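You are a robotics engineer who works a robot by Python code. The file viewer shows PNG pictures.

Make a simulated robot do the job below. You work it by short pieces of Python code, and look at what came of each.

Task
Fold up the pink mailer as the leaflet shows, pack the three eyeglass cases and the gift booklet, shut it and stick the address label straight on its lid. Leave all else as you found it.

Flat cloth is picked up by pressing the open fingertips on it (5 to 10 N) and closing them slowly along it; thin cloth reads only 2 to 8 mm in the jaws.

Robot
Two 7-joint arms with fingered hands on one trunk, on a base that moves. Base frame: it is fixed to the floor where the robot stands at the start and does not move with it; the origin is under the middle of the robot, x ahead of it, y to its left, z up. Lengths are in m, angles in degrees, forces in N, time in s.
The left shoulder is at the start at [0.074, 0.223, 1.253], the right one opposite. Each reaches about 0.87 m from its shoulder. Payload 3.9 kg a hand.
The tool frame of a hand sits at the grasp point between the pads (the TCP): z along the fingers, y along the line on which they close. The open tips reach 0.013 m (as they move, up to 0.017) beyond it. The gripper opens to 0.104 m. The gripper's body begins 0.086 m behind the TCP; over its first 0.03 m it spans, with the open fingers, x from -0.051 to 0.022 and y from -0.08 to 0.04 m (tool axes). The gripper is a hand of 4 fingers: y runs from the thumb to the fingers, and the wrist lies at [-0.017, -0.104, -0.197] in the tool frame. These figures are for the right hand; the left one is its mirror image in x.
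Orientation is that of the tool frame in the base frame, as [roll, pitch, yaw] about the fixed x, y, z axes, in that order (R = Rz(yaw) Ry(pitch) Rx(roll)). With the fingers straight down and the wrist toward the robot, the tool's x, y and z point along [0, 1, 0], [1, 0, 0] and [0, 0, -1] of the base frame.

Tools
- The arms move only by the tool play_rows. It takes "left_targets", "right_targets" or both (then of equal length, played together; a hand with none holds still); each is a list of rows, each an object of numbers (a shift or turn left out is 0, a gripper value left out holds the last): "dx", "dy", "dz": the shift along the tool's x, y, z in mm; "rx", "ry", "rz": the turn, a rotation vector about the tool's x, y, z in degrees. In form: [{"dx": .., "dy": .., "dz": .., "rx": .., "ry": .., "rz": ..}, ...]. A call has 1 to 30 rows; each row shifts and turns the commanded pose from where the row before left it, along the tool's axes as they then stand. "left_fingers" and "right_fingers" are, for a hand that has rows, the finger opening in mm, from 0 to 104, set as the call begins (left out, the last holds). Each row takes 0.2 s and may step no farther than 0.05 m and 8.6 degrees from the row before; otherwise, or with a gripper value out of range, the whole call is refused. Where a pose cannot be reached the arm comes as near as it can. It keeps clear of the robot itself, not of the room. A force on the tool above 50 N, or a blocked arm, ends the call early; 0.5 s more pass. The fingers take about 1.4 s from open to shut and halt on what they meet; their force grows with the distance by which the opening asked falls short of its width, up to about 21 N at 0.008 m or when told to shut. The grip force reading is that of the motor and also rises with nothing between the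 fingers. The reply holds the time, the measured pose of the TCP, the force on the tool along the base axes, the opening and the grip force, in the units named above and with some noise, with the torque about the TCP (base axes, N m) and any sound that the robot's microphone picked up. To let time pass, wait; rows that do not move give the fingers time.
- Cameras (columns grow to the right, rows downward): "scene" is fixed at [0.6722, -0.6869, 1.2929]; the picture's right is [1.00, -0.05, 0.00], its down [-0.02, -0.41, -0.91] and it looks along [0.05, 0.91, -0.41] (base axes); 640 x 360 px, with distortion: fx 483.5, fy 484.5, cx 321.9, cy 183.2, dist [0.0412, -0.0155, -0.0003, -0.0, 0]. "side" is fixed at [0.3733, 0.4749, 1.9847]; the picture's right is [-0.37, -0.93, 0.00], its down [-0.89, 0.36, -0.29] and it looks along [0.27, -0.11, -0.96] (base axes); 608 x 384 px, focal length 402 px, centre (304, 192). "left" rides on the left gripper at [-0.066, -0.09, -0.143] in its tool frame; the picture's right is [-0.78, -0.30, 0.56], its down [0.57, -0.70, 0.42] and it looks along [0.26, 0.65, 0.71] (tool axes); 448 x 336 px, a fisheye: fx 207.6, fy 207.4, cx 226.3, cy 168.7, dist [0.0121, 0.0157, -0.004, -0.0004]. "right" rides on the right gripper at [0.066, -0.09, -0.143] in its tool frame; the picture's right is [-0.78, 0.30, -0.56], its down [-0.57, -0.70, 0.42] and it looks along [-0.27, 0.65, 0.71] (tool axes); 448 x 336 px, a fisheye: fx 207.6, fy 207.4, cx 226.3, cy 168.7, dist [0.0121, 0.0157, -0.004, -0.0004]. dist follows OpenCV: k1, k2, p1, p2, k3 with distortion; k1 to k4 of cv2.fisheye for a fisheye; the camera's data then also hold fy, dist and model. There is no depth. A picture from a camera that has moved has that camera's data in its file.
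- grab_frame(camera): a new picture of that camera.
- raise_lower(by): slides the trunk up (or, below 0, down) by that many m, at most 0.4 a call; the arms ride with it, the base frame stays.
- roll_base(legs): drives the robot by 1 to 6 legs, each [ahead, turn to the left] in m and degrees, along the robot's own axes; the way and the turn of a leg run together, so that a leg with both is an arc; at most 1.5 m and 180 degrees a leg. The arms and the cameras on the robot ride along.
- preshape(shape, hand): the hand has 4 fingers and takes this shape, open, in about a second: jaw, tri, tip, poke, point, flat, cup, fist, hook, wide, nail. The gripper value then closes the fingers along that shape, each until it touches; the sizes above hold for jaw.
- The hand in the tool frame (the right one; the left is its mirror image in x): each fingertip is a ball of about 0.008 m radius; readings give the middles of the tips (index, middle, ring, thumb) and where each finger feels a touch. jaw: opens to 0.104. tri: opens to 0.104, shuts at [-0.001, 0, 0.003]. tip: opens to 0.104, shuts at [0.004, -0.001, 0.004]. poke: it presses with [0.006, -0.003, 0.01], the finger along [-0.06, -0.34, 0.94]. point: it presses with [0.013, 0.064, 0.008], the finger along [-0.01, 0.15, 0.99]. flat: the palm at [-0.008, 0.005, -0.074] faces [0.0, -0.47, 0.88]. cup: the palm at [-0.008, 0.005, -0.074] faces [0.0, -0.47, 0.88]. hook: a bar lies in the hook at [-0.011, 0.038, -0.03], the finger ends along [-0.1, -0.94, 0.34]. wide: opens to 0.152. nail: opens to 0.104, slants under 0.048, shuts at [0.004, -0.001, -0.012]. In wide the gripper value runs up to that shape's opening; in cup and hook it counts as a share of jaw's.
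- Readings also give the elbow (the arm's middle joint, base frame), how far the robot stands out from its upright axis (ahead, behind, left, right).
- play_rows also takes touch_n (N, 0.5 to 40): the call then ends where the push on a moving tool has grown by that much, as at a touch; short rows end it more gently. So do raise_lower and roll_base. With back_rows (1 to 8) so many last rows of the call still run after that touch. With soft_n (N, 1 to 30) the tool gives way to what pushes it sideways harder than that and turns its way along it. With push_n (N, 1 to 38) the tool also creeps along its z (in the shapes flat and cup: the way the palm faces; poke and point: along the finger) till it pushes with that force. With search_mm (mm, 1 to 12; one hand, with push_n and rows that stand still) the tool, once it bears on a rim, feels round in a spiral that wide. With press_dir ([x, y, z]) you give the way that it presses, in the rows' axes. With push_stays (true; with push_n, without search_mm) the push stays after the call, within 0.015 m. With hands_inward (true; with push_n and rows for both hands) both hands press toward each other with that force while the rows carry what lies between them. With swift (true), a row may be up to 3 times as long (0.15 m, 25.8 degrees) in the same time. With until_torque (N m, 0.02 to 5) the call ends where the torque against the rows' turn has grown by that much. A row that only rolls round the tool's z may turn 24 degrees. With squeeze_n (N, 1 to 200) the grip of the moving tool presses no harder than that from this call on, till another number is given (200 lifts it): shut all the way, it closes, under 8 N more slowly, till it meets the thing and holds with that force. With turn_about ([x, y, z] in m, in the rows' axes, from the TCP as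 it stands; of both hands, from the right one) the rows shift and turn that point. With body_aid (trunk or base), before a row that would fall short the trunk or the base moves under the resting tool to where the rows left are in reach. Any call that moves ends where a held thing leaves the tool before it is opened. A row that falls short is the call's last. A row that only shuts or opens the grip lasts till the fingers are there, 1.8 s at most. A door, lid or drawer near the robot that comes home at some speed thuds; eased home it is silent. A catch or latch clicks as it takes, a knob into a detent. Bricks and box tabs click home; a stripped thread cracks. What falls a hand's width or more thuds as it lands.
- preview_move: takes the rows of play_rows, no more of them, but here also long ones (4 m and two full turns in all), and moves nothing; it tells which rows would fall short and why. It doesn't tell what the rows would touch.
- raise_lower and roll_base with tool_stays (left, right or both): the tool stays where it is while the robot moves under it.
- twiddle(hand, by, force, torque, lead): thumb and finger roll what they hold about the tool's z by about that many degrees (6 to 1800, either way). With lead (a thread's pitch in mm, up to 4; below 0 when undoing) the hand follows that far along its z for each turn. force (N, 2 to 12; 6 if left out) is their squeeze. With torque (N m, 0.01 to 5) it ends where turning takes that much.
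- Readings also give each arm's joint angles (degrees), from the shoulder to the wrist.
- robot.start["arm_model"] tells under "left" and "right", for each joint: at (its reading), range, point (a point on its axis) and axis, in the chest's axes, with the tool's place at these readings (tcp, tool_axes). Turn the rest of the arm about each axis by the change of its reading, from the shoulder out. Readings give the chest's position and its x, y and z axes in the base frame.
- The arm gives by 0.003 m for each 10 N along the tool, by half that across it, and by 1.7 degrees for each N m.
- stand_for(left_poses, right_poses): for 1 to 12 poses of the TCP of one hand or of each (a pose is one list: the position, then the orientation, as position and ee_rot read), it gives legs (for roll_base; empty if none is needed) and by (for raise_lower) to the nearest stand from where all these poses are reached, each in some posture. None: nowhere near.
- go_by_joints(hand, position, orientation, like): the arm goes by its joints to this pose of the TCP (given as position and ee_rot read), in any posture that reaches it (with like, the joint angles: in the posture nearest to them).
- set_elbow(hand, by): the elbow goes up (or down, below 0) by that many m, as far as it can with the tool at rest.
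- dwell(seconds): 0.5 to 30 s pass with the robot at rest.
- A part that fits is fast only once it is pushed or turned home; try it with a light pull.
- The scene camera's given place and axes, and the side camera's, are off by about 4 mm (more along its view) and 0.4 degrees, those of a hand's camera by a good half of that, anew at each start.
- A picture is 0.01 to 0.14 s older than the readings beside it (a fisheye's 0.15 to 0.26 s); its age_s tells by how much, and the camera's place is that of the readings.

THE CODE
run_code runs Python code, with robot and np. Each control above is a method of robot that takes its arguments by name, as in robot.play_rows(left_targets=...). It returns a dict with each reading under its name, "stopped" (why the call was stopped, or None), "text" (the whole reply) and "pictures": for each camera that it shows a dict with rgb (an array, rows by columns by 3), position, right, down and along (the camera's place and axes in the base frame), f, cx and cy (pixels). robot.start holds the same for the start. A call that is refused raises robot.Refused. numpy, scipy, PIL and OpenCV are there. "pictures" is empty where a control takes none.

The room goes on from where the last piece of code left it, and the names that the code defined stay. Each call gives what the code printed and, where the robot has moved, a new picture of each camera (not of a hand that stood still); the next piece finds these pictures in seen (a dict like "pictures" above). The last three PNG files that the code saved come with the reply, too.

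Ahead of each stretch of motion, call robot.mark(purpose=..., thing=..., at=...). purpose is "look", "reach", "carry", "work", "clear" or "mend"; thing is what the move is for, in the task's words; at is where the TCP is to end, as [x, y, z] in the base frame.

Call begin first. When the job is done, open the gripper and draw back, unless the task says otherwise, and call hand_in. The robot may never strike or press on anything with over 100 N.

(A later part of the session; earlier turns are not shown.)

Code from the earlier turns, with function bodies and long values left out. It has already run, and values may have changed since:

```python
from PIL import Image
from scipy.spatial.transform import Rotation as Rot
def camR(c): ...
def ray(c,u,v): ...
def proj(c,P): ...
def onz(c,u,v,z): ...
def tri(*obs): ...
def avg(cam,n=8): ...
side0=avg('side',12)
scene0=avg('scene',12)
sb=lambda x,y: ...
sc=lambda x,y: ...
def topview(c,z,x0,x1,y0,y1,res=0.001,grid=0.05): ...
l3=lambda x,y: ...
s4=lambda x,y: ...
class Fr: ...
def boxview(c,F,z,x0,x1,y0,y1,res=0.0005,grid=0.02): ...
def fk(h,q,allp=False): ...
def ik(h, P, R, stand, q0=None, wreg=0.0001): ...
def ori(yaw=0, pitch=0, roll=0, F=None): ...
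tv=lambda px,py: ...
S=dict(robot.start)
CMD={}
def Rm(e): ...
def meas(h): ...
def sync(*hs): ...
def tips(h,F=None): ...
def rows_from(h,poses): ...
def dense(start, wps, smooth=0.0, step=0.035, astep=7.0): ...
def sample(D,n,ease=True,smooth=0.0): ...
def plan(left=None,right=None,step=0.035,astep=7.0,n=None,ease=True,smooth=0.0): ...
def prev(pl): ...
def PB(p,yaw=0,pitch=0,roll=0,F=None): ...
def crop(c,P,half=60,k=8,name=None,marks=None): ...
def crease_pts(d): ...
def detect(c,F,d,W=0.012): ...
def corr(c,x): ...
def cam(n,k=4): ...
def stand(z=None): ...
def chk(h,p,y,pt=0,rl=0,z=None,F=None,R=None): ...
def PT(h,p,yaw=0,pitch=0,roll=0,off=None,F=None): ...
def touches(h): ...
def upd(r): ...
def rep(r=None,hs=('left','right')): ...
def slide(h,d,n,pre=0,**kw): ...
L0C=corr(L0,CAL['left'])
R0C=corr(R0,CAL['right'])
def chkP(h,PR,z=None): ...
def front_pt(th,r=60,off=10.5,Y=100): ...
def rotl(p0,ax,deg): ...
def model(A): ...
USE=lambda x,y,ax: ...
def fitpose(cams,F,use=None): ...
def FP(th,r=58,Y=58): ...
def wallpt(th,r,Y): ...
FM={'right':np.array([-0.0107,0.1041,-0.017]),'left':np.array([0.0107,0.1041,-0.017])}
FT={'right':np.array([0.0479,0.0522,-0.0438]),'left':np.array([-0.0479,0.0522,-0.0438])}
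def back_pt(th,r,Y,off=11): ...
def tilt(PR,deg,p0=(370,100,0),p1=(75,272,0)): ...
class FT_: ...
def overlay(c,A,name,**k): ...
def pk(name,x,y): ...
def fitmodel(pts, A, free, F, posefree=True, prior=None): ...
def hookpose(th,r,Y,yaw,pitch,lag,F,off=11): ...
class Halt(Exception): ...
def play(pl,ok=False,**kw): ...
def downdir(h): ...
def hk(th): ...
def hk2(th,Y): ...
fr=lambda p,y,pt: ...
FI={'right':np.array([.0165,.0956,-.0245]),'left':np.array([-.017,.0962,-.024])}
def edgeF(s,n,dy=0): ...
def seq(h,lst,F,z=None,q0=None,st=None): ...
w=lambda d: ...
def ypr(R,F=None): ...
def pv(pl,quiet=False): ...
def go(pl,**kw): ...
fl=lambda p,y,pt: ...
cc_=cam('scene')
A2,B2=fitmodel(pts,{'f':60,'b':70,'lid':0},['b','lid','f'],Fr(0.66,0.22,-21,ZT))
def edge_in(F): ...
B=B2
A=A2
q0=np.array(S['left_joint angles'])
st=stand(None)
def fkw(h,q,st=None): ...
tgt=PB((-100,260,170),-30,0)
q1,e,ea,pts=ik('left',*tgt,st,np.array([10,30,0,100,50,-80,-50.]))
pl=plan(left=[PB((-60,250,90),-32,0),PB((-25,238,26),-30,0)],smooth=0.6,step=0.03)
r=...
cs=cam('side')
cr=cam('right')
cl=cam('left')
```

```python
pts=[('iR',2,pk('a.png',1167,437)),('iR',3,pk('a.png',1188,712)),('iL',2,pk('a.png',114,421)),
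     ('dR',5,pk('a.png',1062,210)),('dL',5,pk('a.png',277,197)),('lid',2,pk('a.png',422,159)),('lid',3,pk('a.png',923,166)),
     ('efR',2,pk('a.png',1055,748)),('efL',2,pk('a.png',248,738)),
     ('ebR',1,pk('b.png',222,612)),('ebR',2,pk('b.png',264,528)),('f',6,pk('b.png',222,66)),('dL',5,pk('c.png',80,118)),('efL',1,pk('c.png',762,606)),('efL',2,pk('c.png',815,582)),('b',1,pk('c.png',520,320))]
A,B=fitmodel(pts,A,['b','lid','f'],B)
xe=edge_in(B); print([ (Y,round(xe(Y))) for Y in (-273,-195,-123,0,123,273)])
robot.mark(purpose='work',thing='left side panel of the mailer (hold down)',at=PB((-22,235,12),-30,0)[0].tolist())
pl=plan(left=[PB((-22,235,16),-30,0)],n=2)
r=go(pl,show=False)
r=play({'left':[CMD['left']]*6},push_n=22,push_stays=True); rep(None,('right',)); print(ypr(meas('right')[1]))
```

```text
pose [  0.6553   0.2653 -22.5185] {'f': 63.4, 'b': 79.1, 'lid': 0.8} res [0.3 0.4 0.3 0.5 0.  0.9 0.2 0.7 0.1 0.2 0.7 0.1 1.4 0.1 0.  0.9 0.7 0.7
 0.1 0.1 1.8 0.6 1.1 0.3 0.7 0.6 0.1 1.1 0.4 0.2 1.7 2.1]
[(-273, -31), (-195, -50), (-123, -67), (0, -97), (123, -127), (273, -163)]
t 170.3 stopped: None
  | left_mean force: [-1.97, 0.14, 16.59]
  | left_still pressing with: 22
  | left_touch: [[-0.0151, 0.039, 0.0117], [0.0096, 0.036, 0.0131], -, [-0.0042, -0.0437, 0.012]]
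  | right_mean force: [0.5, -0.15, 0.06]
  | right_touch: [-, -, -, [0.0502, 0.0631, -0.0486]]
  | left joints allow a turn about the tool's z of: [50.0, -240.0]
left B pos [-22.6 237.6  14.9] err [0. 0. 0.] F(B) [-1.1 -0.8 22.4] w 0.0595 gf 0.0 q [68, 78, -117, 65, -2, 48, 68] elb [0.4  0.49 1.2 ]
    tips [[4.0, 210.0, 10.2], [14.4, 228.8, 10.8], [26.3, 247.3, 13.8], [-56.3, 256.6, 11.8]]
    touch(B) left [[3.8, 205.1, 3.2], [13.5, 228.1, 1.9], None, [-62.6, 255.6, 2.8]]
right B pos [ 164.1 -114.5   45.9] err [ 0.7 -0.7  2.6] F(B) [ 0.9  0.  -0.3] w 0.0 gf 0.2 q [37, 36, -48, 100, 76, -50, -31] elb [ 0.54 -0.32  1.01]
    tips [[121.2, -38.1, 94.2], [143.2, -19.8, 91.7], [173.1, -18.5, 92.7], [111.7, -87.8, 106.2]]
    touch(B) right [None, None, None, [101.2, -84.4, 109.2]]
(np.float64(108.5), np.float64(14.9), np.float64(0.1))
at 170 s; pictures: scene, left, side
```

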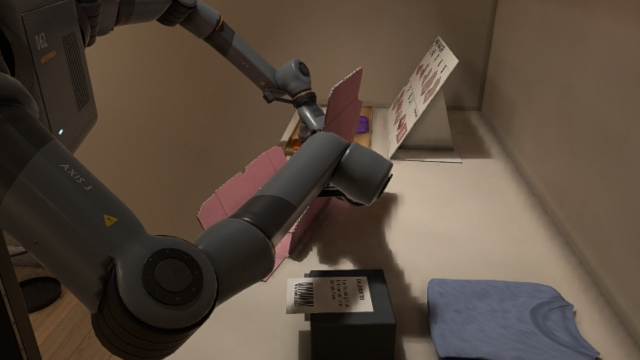

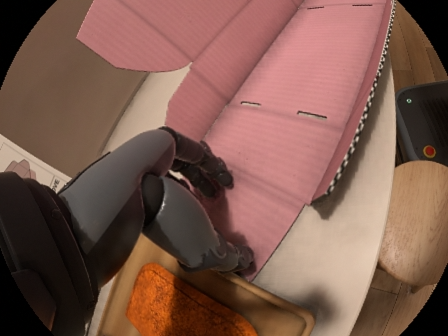

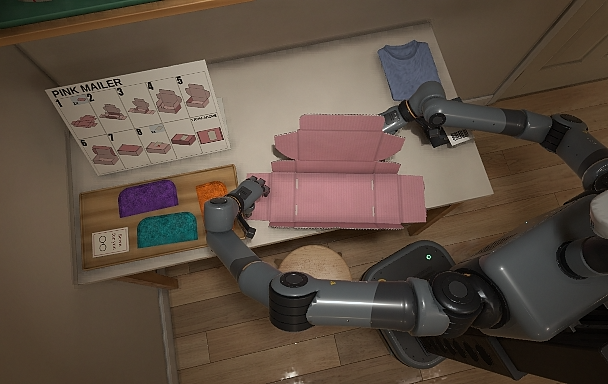

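```python
sync('right')
fi=lambda p,y,pt: PT('right',p,y,pt,0,FI['right'])
way=[fr(back_pt(90,109,-88),106,15),fr(back_pt(105,110,-88),103,15),fr(back_pt(120,110,-88),100,15),fr(back_pt(135,110,-88),98,15),
     fi(back_pt(148,82,-50,10),98,12),fi(back_pt(158,70,-50,10),98,8),fi(back_pt(167,64,-50,10),98,5)]
for P_,R_ in way: print([(B.b(P_+R_@o)*1000).round() for o in (FT['right'],FI['right'],FM['right'])])
robot.mark(purpose='work',thing='back wall of the mailer',at=way[-1][0].tolist())
pl=plan(right=way,step=0.016,ease=False)
r=go(pl,hold=3); rep(None,('left',))
cs=cam('side');cr=cam('right');cl=cam('left')
Ax=dict(A,b=166,lid=-8)
overlay(cs,Ax,'a.png',F=B); overlay(cr,Ax,'b.png',F=B); overlay(cl,Ax,'c.png',F=B)
```

```text
[array([ 90., -88., 111.]), array([101., -39.,  99.]), array([124., -22.,  96.])]
[array([ 61., -88., 111.]), array([ 75., -40.,  99.]), array([ 98., -24.,  96.])]
[array([ 34., -88., 102.]), array([ 49., -41.,  90.]), array([ 74., -26.,  88.])]
[array([  9., -88.,  87.]), array([ 27., -41.,  75.]), array([ 52., -27.,  73.])]
[array([ -3., -96.,  68.]), array([ 15., -50.,  53.]), array([ 40., -36.,  50.])]
[array([  0., -95.,  54.]), array([ 18., -50.,  37.]), array([ 43., -36.,  33.])]
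[array([  1., -94.,  45.]), array([ 19., -50.,  26.]), array([ 44., -37.,  21.])]
t 173.4 stopped: None
  | left_mean force: [-1.57, 1.61, 21.14]
  | left_still pressing with: 22
  | left_touch: [[-0.0152, 0.0405, 0.0119], [0.0087, 0.0371, 0.012], -, [-0.0037, -0.0443, 0.0126]]
  | right_mean force: [-0.24, -2.15, 19.83]
  | right_touch: [[0.0185, 0.1002, -0.027], [-0.0069, 0.1045, -0.0143], -, [0.0519, 0.0571, -0.0393]]
  | right joints allow a turn about the tool's z of: [90.0, -200.0]
right B pos [  43.3 -136.6    4.6] err [-4.9  3.3 11.7] F(B) [-0.2  0.9 20. ] w 0.0 gf 0.2 q [22, 31, -57, 116, 34, -52, 1] elb [ 0.47 -0.32  0.96]
    tips [[13.5, -45.8, 51.8], [41.2, -35.0, 40.0], [69.4, -39.8, 42.2], [-6.5, -96.5, 59.4]]
    touch(B) right [[12.2, -45.4, 47.4], [36.4, -35.7, 35.4], None, [-14.7, -94.1, 52.8]]
left B pos [-23.1 235.9  15.4] err [-0.5 -1.6  0.5] F(B) [-2.2  1.3 20.6] w 0.0584 gf 0.1 q [68, 78, -117, 65, -2, 48, 68] elb [0.4  0.49 1.2 ]
    tips [[5.3, 208.0, 11.5], [15.9, 227.9, 11.5], [25.7, 245.8, 14.6], [-56.9, 255.7, 13.1]]
    touch(B) left [[4.7, 202.8, 3.6], [13.5, 225.2, 3.7], None, [-63.4, 254.6, 2.5]]
at 176 s; pictures: scene, right, side, a.png, b.png, c.png
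```

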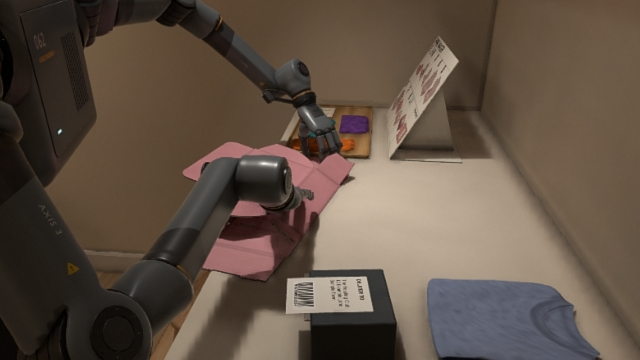

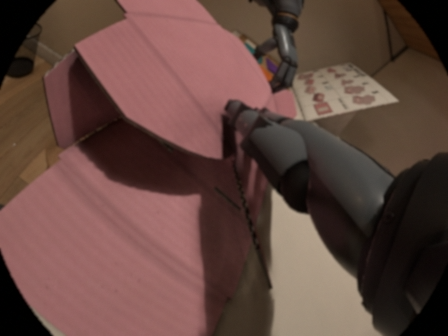

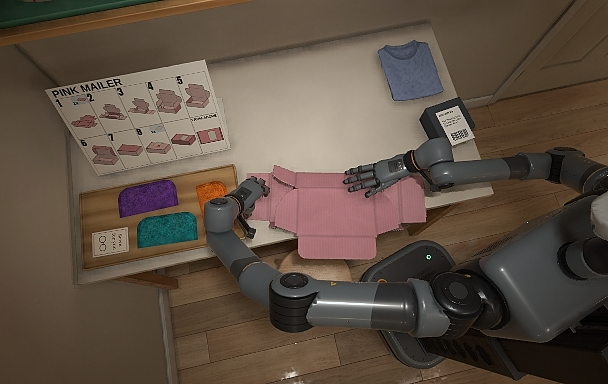

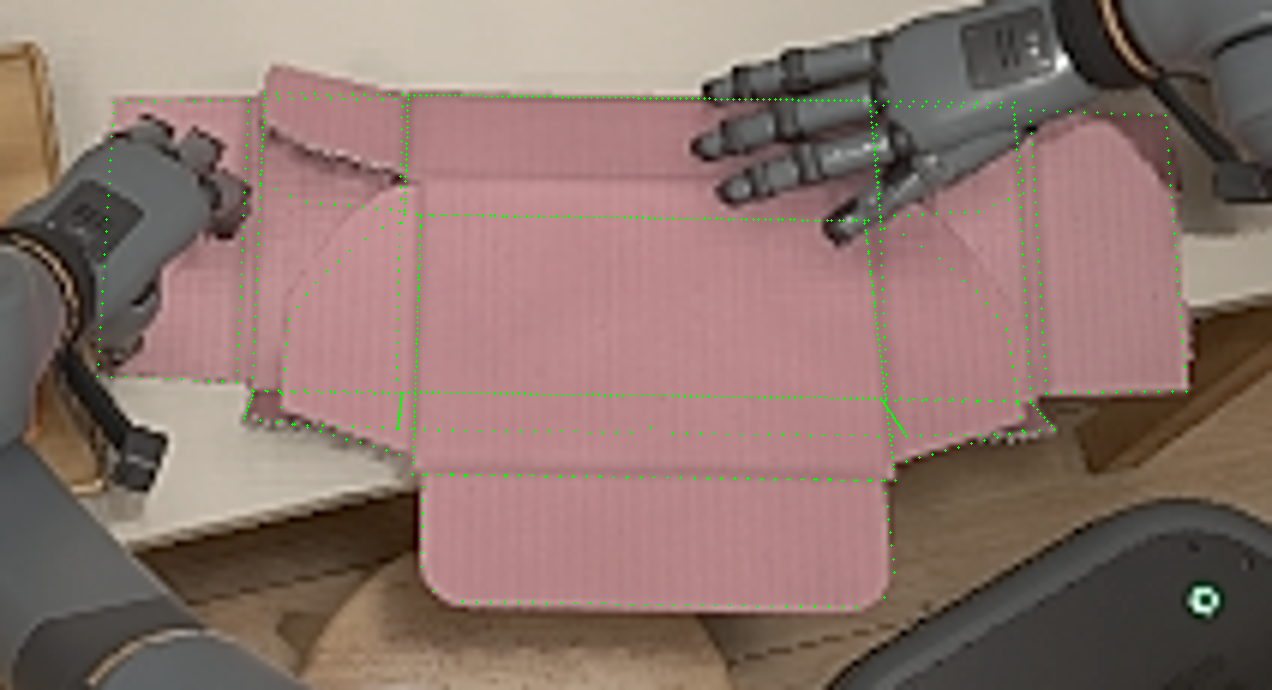

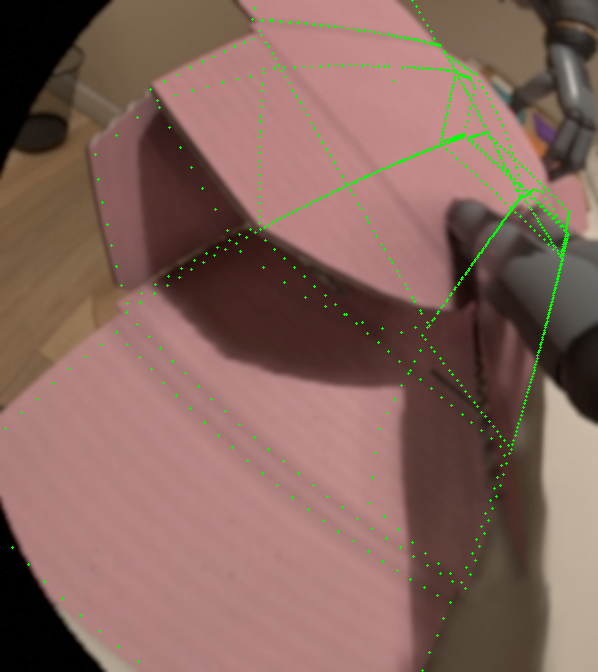

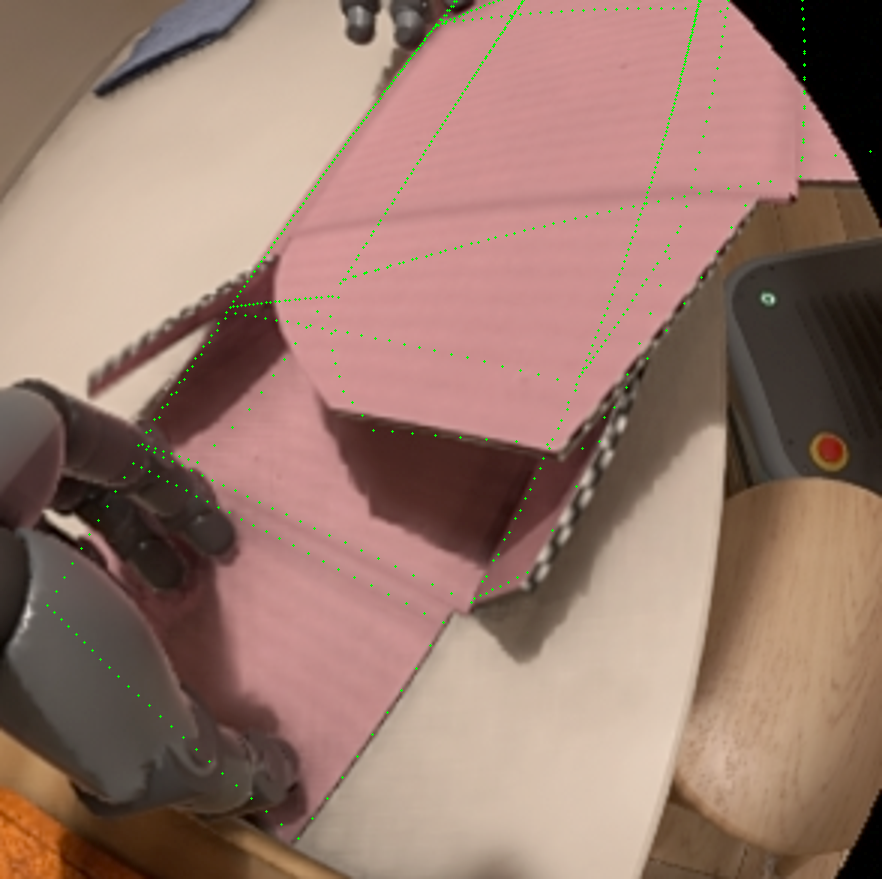

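```python
way=[fi(back_pt(148,82,-50,10),98,12),fr(back_pt(132,110,-88),98,15),fr(back_pt(115,110,-88),98,15),fr(back_pt(97,110,-88),98,15),fr(back_pt(80,110,-88),98,15),fr(back_pt(64,112,-95),96,15)]
robot.mark(purpose='clear',thing='back wall of the mailer',at=way[-1][0].tolist())
pl=plan(right=way,step=0.02,ease=False)
r=go(pl,rf=100)
way=[fr((146,-200,108),90,12),fr((130,-265,135),70,6),PB((60,-290,115),30,0)]
robot.mark(purpose='reach',thing='right ears of the mailer',at=way[-1][0].tolist())
pl=plan(right=way,smooth=0.6)
r=go(pl,hold=1)
cs=cam('side');cr=cam('right');cl=cam('left');cc_=cam('scene')
Ax=dict(A,b=70,lid=10,ebL=-10,ebR=-10)
overlay(cs,Ax,'a.png',F=B); overlay(cc_,Ax,'b.png',F=B); overlay(cl,Ax,'c.png',F=B)
```

```text
t 178.5 stopped: None
  | left_still pressing with: 22
  | left_touch: [[-0.0156, 0.0392, 0.0136], [0.0107, 0.0365, 0.0134], -, [-0.0038, -0.0446, 0.0127]]
  | right joints allow a turn about the tool's z of: [100.0, -180.0]
right B pos [ 182.1 -131.4   35.9] err [-0.5  1.4 -1.2] F(B) [ 0.6 -0.7 -0.6] w 0.0958 gf 0.1 q [31, 38, -48, 105, 60, -44, -14] elb [ 0.52 -0.34  1.  ]
    tips [[157.1, -47.9, 84.4], [183.9, -33.2, 81.9], [212.2, -40.1, 83.2], [137.1, -93.4, 96.2]]
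13 rows; right hand would fall short: row 11, 12, 13 (row 11: the arm would meet the robot's body; short by 0.009 m and 4.0 degrees; another posture of the arm reaches the last pose; with body_aid the robot looks for a place from which the rows are in reach)
Traceback (most recent call last):
  File "code88", line 8, in <module>
    r=go(pl,hold=1)
  File "code80", line 14, in go
    if not pv(pl,True): raise Halt('preview')
                        ^^^^^^^^^^^^^^^^^^^^^
Halt: preview
at 178 s; pictures: scene, right, side
```

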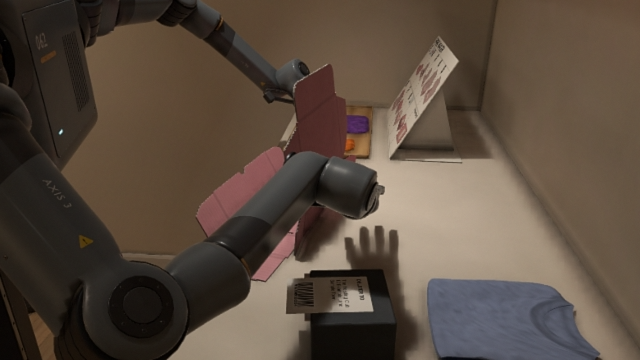

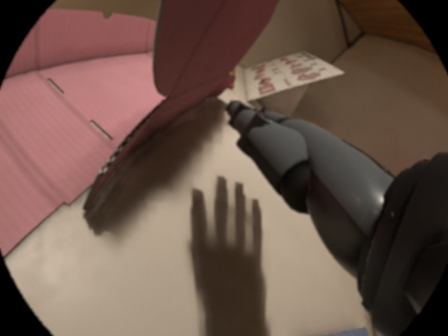

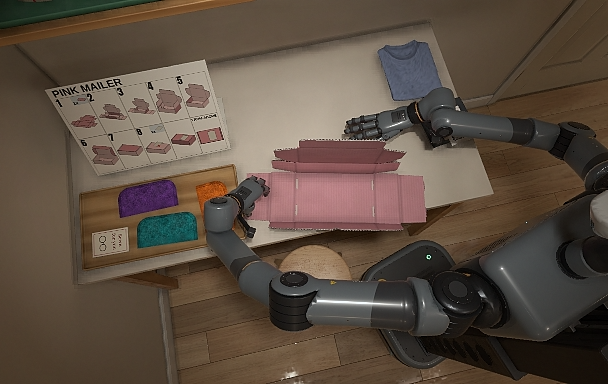

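```python
cs=cam('side');cr=cam('right');cl=cam('left');cc_=cam('scene')
Ax=dict(A,b=72,lid=15,ebL=-10,ebR=-10)
overlay(cs,Ax,'a.png',F=B); overlay(cc_,Ax,'b.png',F=B); overlay(cl,Ax,'c.png',F=B)
def pl6(PR): return list(PR[0])+list(Rot.from_matrix(PR[1]).as_euler('xyz',degrees=True))
RP=[PB((100,-195,45),12,0),PB((20,-95,45),12,0),PB((-95,-175,45),12,0),PB((-25,-88,45),12,0),PB((-85,-310,-45),95,30),PB((-10,-260,110),90,10),PB((0,-120,50),90,0)]
LP=[PB((0,60,12),-30,0)]
r=robot.stand_for(left_poses=[pl6(p) for p in LP],right_poses=[pl6(p) for p in RP]); print(r['text'])
print({k:v for k,v in S.items() if 'left' not in k and 'right' not in k and k not in('text','pictures')})
```

```text
legs: [[-0.075, 0.0]]
by: -0.2
{'stopped': None, 't': 178.5, 'robot x, y, heading': [0.2277, -0.0083, 7.5], 'stands out': [0.63, 0.243, 0.61, 0.447], 'chest position': [0.2291, -0.0096, 1.1909], 'chest axes': [[0.9913, 0.1317, 0.0028], [-0.1317, 0.9913, 0.0021], [-0.0025, -0.0024, 1.0]], 'arm_model': {'left': {'at': [10.48, 23.78, -2.51, 143.74, 19.88, -112.99, 24.15], 'range': [[-66.0, 170.0], [-23.0, 147.0], [-147.0, 147.0], [2.0, 144.0], [-164.0, 164.0], [-115.0, 115.0], [-172.0, 172.0]], 'point': [[0.0698, 0.1535, 0.0001], [0.0736, 0.2229, 0.0004], [0.0893, 0.2575, -0.0776], [0.1551, 0.3353, -0.255], [0.2295, 0.299, -0.1779], [0.3506, 0.2679, 0.0267], [0.3837, 0.2679, -0.0172]], 'axis': [[0.0, -0.9553, -0.2956], [0.9833, -0.0538, 0.1739], [-0.1808, -0.3984, 0.8992], [-0.0221, -0.9124, -0.4087], [-0.4358, 0.3767, -0.8174], [-0.3267, -0.9125, -0.2463], [-0.6019, -0.0001, 0.7986]], 'slides': [False, False, False, False, False, False, False], 'tcp': [0.455, 0.2511, -0.1698], 'tool_axes': [[-0.0001, 1.0, 0.0], [1.0, 0.0001, 0.0001], [0.0001, 0.0, -1.0]]}, 'right': {'at': [13.36, 6.88, -15.04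, 138.76, -2.16, -114.23, 19.02], 'range': [[-66.0, 170.0], [-23.0, 147.0], [-147.0, 147.0], [2.0, 144.0], [-164.0, 164.0], [-115.0, 115.0], [-172.0, 172.0]], 'point': [[0.0698, -0.1536, 0.0001], [0.0746, -0.2229, 0.0006], [0.0943, -0.2326, -0.0833], [0.168, -0.2457, -0.2737], [0.2414, -0.2082, -0.1963], [0.3597, -0.1975, 0.012], [0.3928, -0.1975, -0.0319]], 'axis': [[0.0, -0.9554, 0.2955], [-0.9729, -0.0683, -0.2208], [0.2274, -0.1118, -0.9674], [0.2924, -0.9397, 0.1774], [0.4414, 0.2972, 0.8467], [0.2602, -0.9454, 0.1962], [0.6019, 0.0, -0.7985]], 'slides': [False, False, False, False, False, False, False], 'tcp': [0.4642, -0.1807, -0.1846], 'tool_axes': [[0.0, 1.0, 0.0], [1.0, 0.0, 0.0002], [0.0002, 0.0, -1.0]]}}}
at 178 s; pictures: scene, side, a.png, b.png, c.png
```

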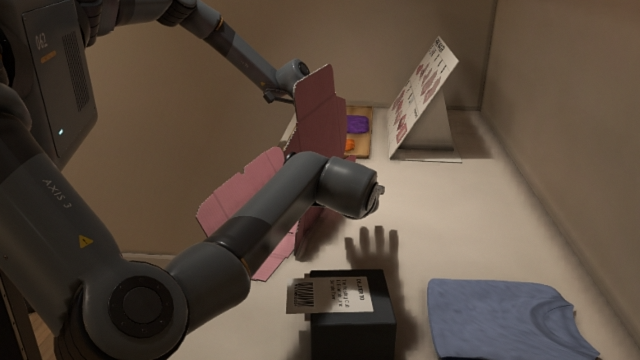

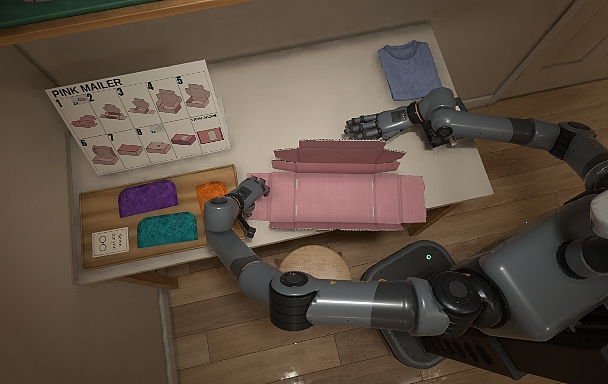

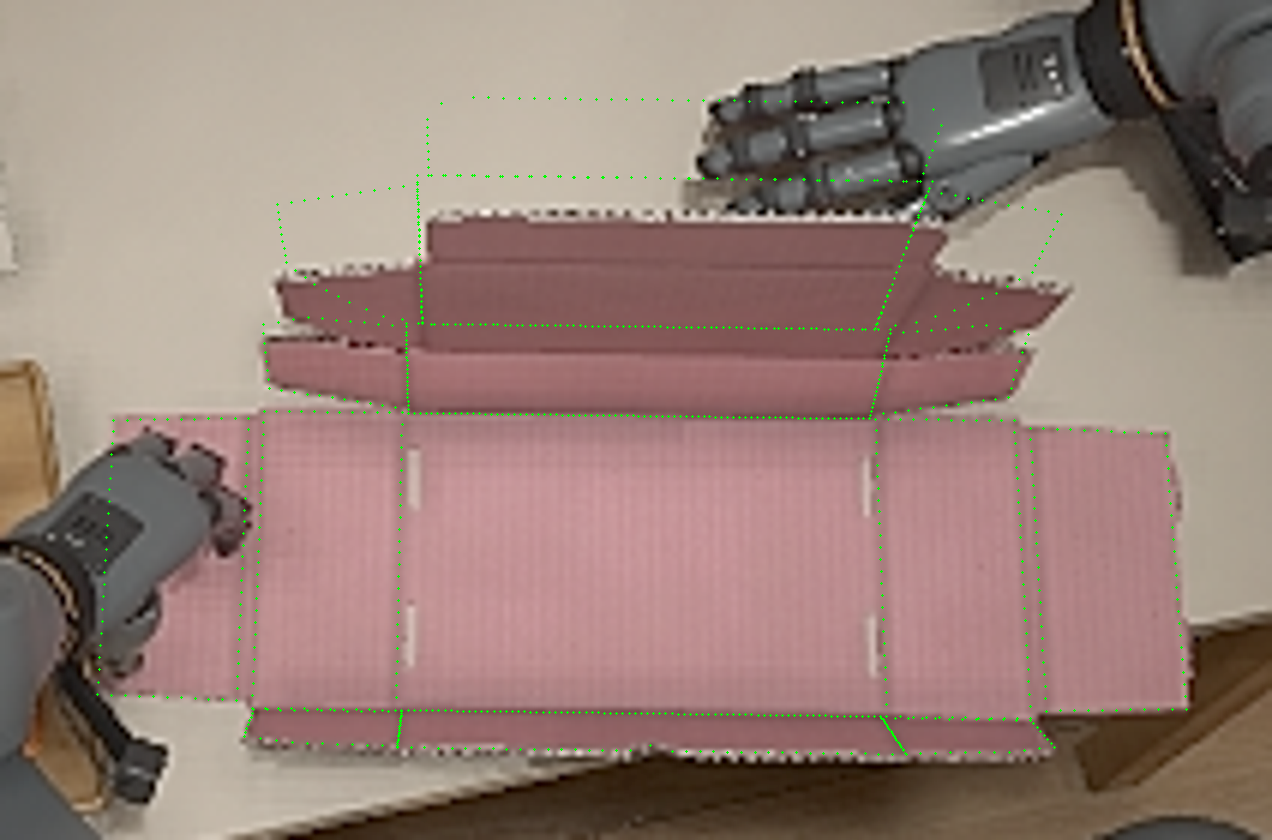

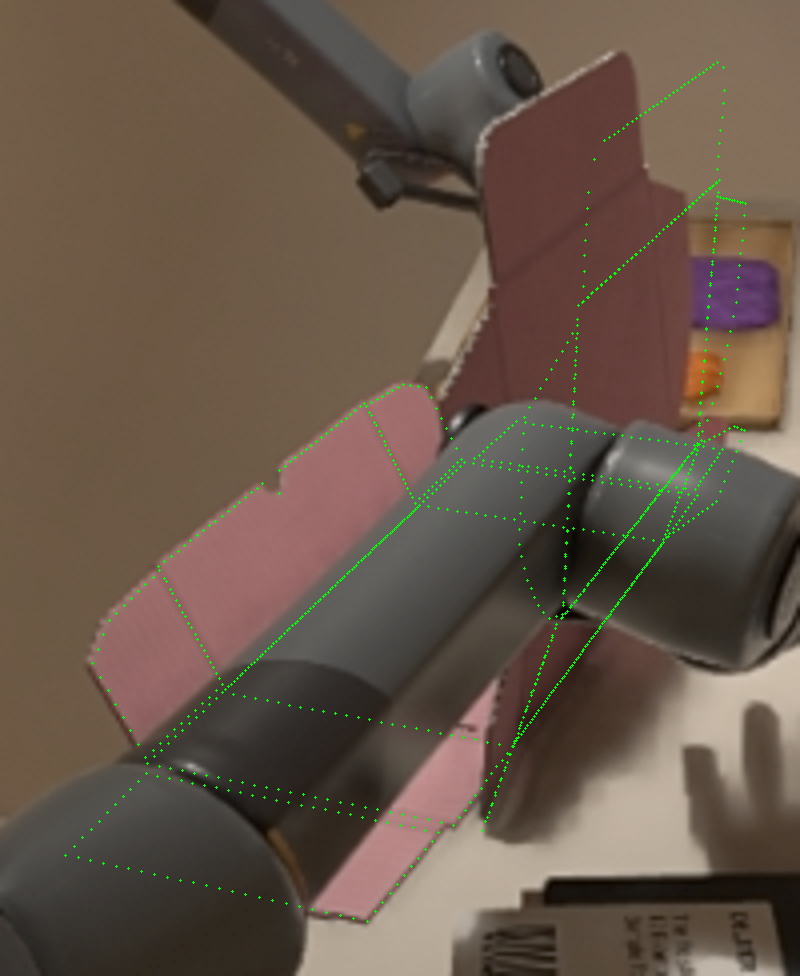

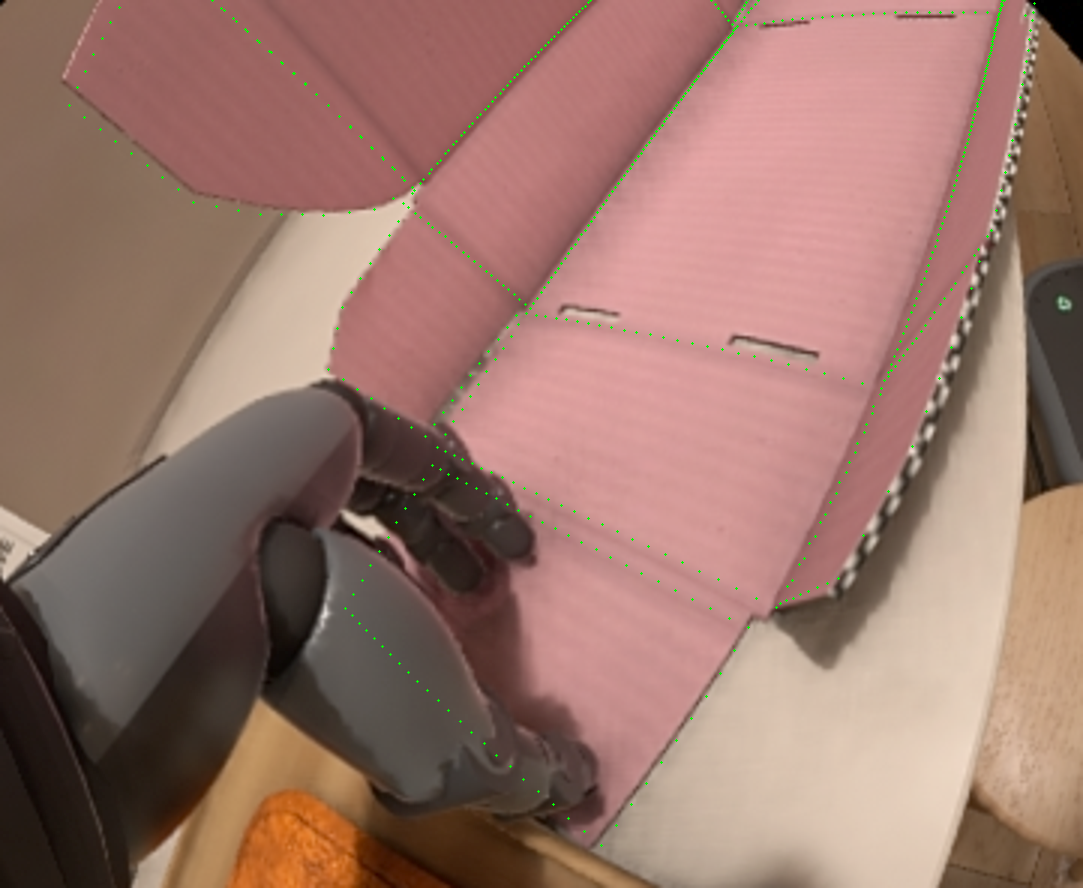

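```python
pts=[('iR',2,pk('a.png',1168,434)),('iR',3,pk('a.png',1188,710)),('iL',2,pk('a.png',114,417)),
     ('dR',5,pk('a.png',1070,290)),('dL',5,pk('a.png',276,280)),('lid',2,pk('a.png',422,265)),('b',2,pk('a.png',408,350)),('b',3,pk('a.png',890,358)),
     ('ebL',1,pk('a.png',270,383)),('ebL',2,pk('a.png',264,342)),('ebR',1,pk('a.png',1012,396)),('ebR',2,pk('a.png',1032,353)),
     ('efR',2,pk('a.png',1055,750)),('efL',2,pk('a.png',245,742)),('lid',2,pk('b.png',647,168)),('lid',3,pk('b.png',497,285)),('f',2,pk('b.png',365,402)),('f',6,pk('b.png',160,567)),
     ('dL',5,pk('c.png',64,80)),('efL',1,pk('c.png',775,606)),('efL',2,pk('c.png',840,595)),('b',1,pk('c.png',525,308)),('b',2,pk('c.png',418,190))]
A,B=fitmodel(pts,Ax,['b','lid','f','ebL','ebR'],B)
print('skirt',[onz(cs,u,v,0).round(2) for u,v in [(165,300),(172,345),(177,383)]])
print('bin',[onz(cc_,u,v,0).round(2) for u,v in [(0,300),(50,300),(25,312)]], 'skirt scene',[onz(cc_,u,v,0).round(2) for u,v in [(60,262),(150,265)]])
Image.fromarray(np.hstack([L0C['rgb'],R0C['rgb']])).resize((1792,672),Image.LANCZOS).save('a.png')
Image.fromarray(scene0['rgb']).resize((1280,720),Image.LANCZOS).save('b.png')
Image.fromarray(side0['rgb']).resize((1216,768),Image.LANCZOS).save('c.png')
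```

```text
pose [  0.6563   0.266  -22.721 ] {'f': 60.7, 'b': 85.7, 'lid': 10.4, 'ebL': -10.2, 'ebR': -9.7} res [0.7 0.  0.7 0.1 0.2 0.  0.6 0.3 0.6 0.7 1.4 1.1 0.7 0.2 0.3 0.2 0.4 0.1
 0.6 0.3 0.6 0.1 0.2 0.1 0.6 0.4 0.6 0.6 0.2 0.1 1.4 1.  0.5 0.6 1.2 0.2
 0.1 2.4 0.3 0.  0.1 2.  0.9 0.5 0.2 2.3]
skirt [array([0.68, 1.07, 0.  ]), array([0.47, 1.1 , 0.  ]), array([0.31, 1.12, 0.  ])]
bin [array([-0.55,  1.02,  0.  ]), array([-0.35,  1.01,  0.  ]), array([-0.42,  0.94,  0.  ])] skirt scene [array([-0.43,  1.29,  0.  ]), array([-0.01,  1.24,  0.  ])]
at 178 s; pictures: a.png, b.png, c.png
```

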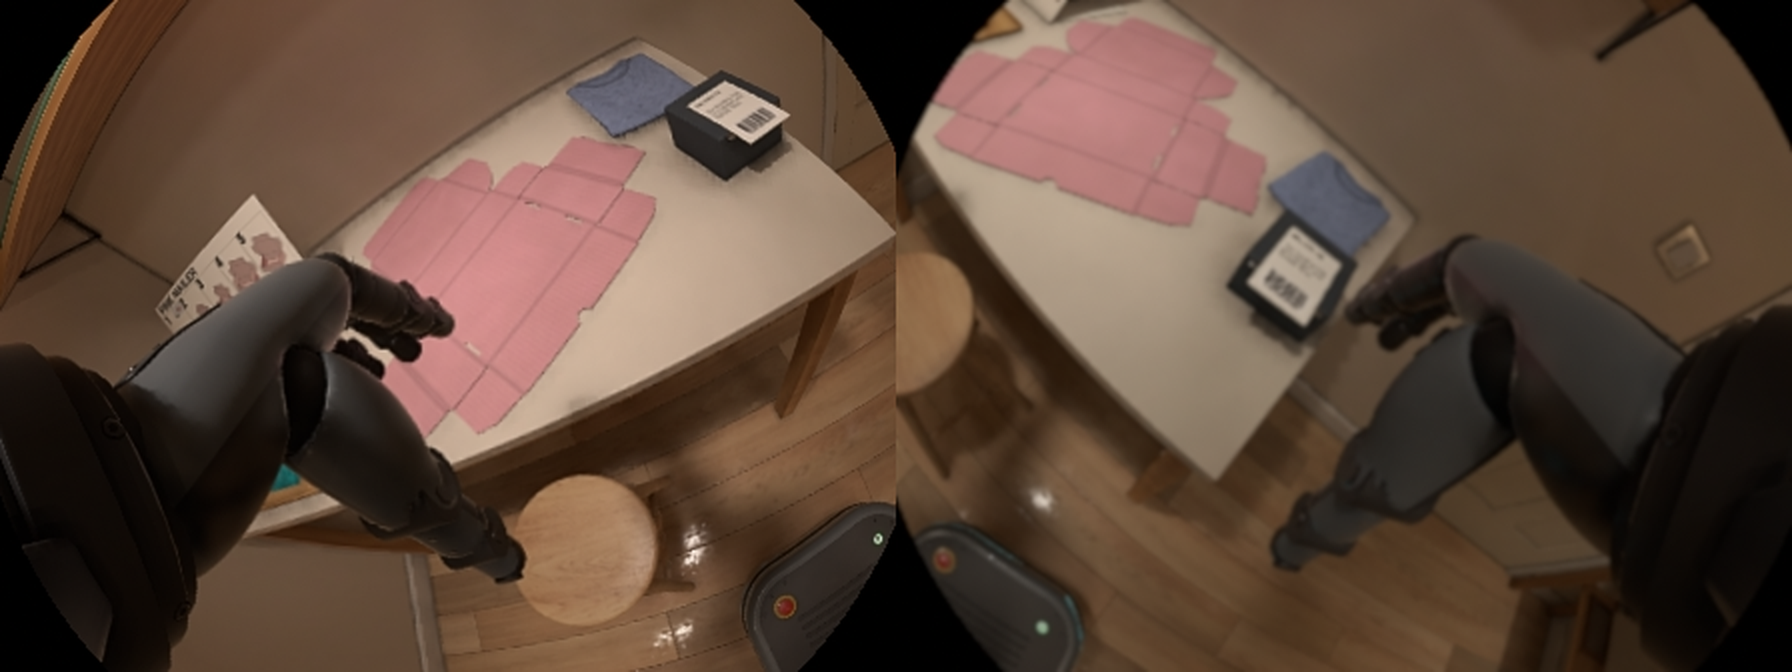

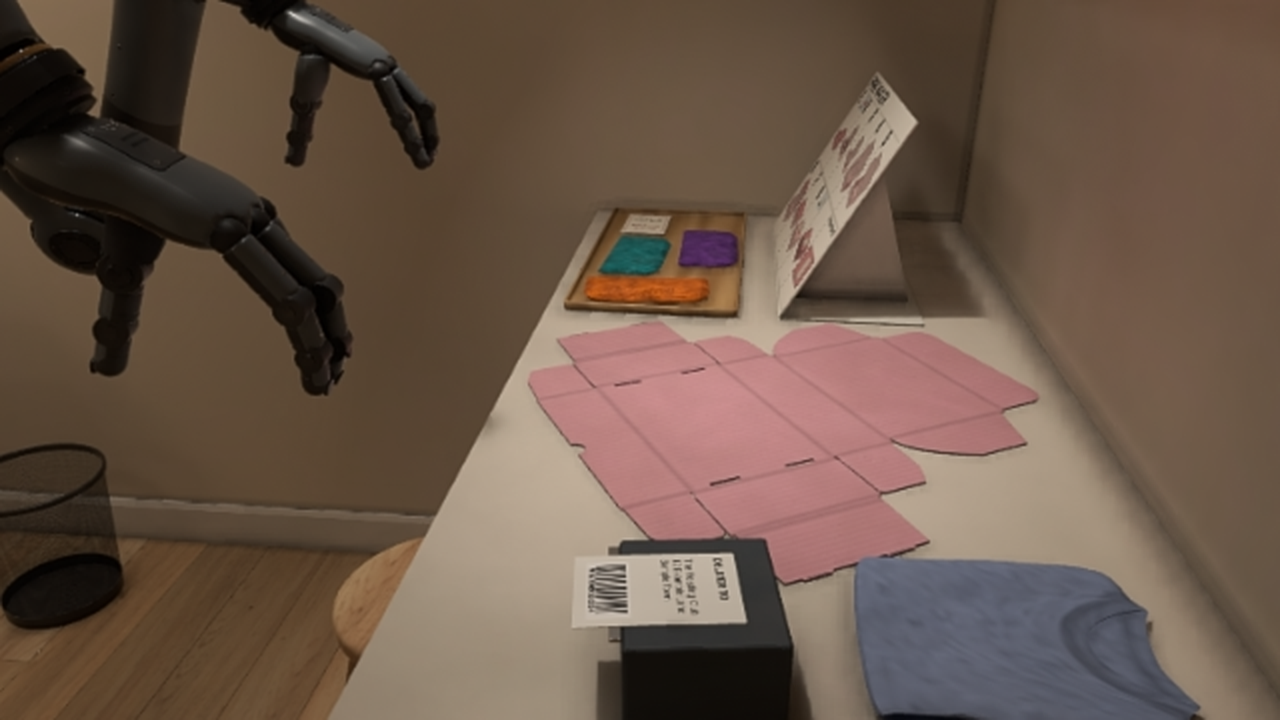

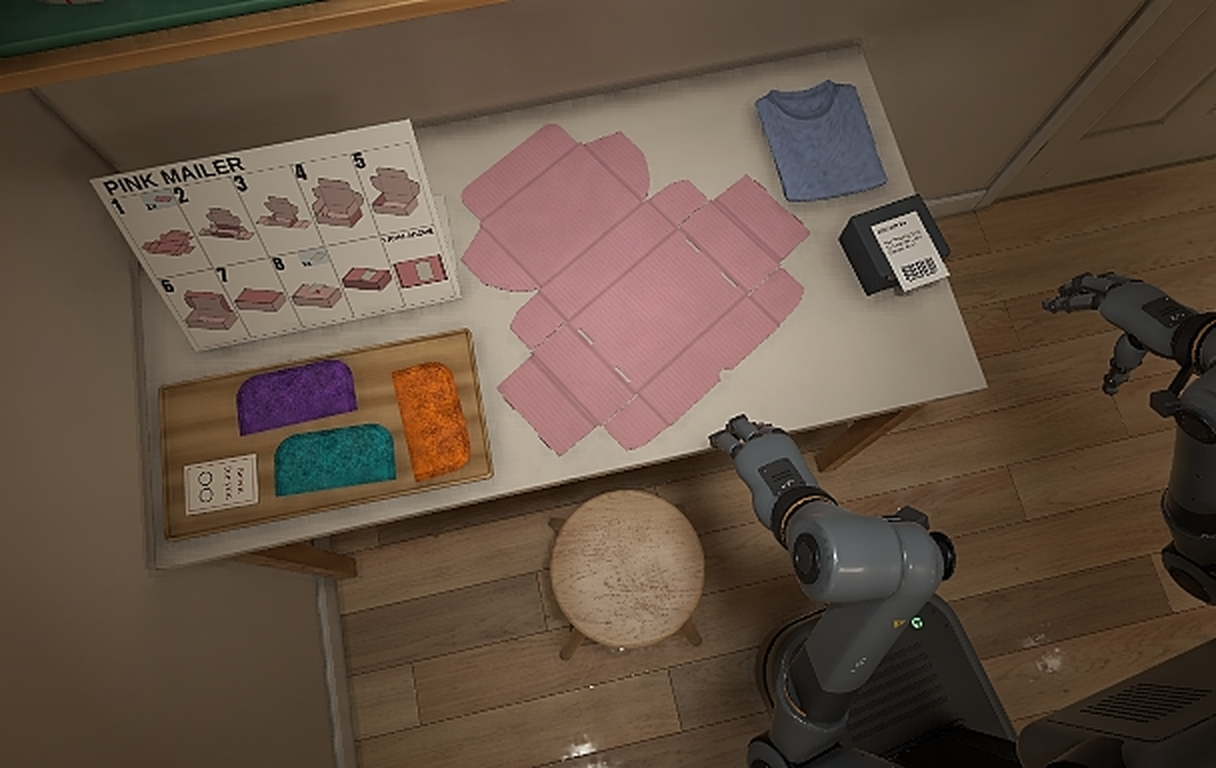

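```python
FR=np.array(S['right_fingertips'])[2]; print(np.array(S['right_fingertips']), S['right_opening'] if 'right_opening' in S else '')
fg=lambda p,y,pt: PT('right',p,y,pt,0,FR)
for yaw,Y in [(100,10),(110,10),(90,20)]:
    way=[fr((146,-200,112),96,12),fr((125,-262,135),96,10),fr((20,-255,135),100,8),fg((-95,-50,115),yaw,8),fg((-135,Y,75),yaw,8),fg(front_pt(55,52,12,Y),yaw,8)]
    way2=[fg(front_pt(th,52,10.5,Y),yaw,8) for th in (75,95,115,130,143)]
    pl=plan(right=way+way2,smooth=0.0,step=0.045)
    print(yaw,Y); pv(pl)
```

```text
[[ 0.0166  0.0953 -0.0244]
 [-0.0116  0.1062 -0.0188]
 [-0.039   0.0972 -0.0226]
 [ 0.041   0.0566 -0.0471]] 
100 10
18 rows; every row is in reach
110 10
17 rows; every row is in reach
90 20
18 rows; every row is in reach
at 178 s; pictures: scene, side
```

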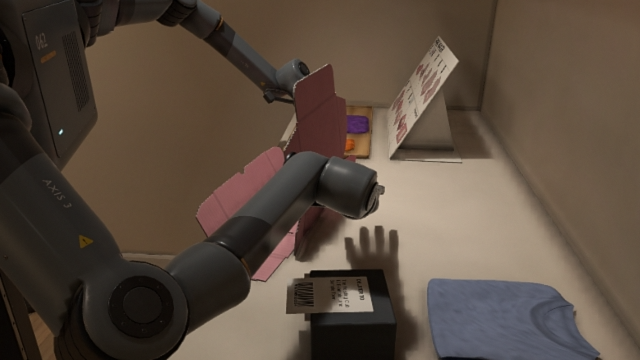

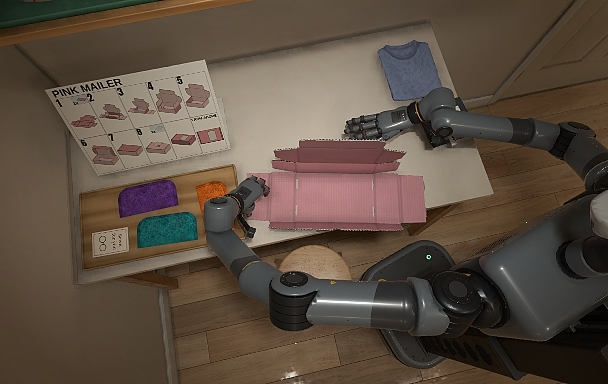

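```python
yaw,Y=88,20
way=[fr((146,-200,112),96,12),fr((120,-275,135),96,10),fr((-35,-270,135),95,8),fg((-95,-50,112),yaw,5),fg((-138,Y-5,72),yaw,5),fg(front_pt(55,52,13,Y),yaw,5)]
robot.mark(purpose='reach',thing='front wall of the mailer',at=way[-1][0].tolist())
r=go(plan(right=way,smooth=0.6,step=0.04))
way2=[fg(front_pt(th,52,10.5,Y),yaw,5) for th in (70,85,100,115,130,143,154)]
robot.mark(purpose='work',thing='front wall of the mailer',at=way2[-1][0].tolist())
r=go(plan(right=way2,step=0.012,ease=False),hold=6); rep(None,('left',))
cs=cam('side');cr=cam('right');cl=cam('left')
Ax=dict(A,f=142)
overlay(cs,Ax,'a.png',F=B); overlay(cr,Ax,'b.png',F=B); overlay(cl,Ax,'c.png',F=B)
```

```text
t 184.0 stopped: None
  | left_still pressing with: 22
  | left_touch: [[-0.0154, 0.0389, 0.0123], [0.0107, 0.0354, 0.0116], -, [-0.0038, -0.0454, 0.0117]]
  | right hand out of reach, approached as far as the arm can: row 16 (row 16: the arm would meet the robot's body; short by 0.028 m and 0.0 degrees)
  | right joints allow a turn about the tool's z of: [0.0, -140.0]
right B pos [-138.2 -142.2   75.5] err [ 23.6 -68.7  69.3] F(B) [ 0.4  0.1 -0.2] w 0.0 gf 0.0 q [102, 20, -118, 131, 12, -54, 114] elb [ 0.63 -0.14  1.26]
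    tips [[-151.4, -48.8, 108.1], [-122.8, -38.5, 103.5], [-95.7, -48.8, 106.4], [-177.2, -88.5, 127.4]]
t 186.9 stopped: None
  | left_mean force: [-1.83, -0.04, 22.51]
  | left_still pressing with: 22
  | left_touch: [[-0.0146, 0.0385, 0.0119], [0.0109, 0.0358, 0.0122], -, [-0.0048, -0.0446, 0.0116]]
  | right_mean force: [0.14, 0.17, 0.05]
  | right joints allow a turn about the tool's z of: [100.0, -170.0]
right B pos [ -56.5 -139.5   72.2] err [ 22.7 -66.1  69. ] F(B) [0.1 0.1 0. ] w 0.0 gf 0.0 q [100, 32, -122, 128, 7, -42, 109] elb [ 0.63 -0.21  1.26]
    tips [[-69.9, -46.2, 105.0], [-41.3, -35.9, 100.4], [-14.2, -46.1, 103.4], [-95.7, -85.9, 124.1]]
left B pos [-23.3 235.3  14.5] err [ 0.8 -1.2 -0.4] F(B) [-1.8 -0.7 23.8] w 0.0592 gf 0.1 q [67, 77, -117, 64, -2, 48, 68] elb [0.41 0.49 1.2 ]
    tips [[3.1, 208.8, 10.7], [14.8, 227.0, 11.8], [25.5, 245.4, 13.5], [-58.8, 255.3, 11.6]]
    touch(B) left [[3.2, 203.7, 2.9], [13.3, 227.2, 2.6], None, [-64.5, 252.9, 2.6]]
at 187 s; pictures: scene, right, side, a.png, b.png, c.png
```

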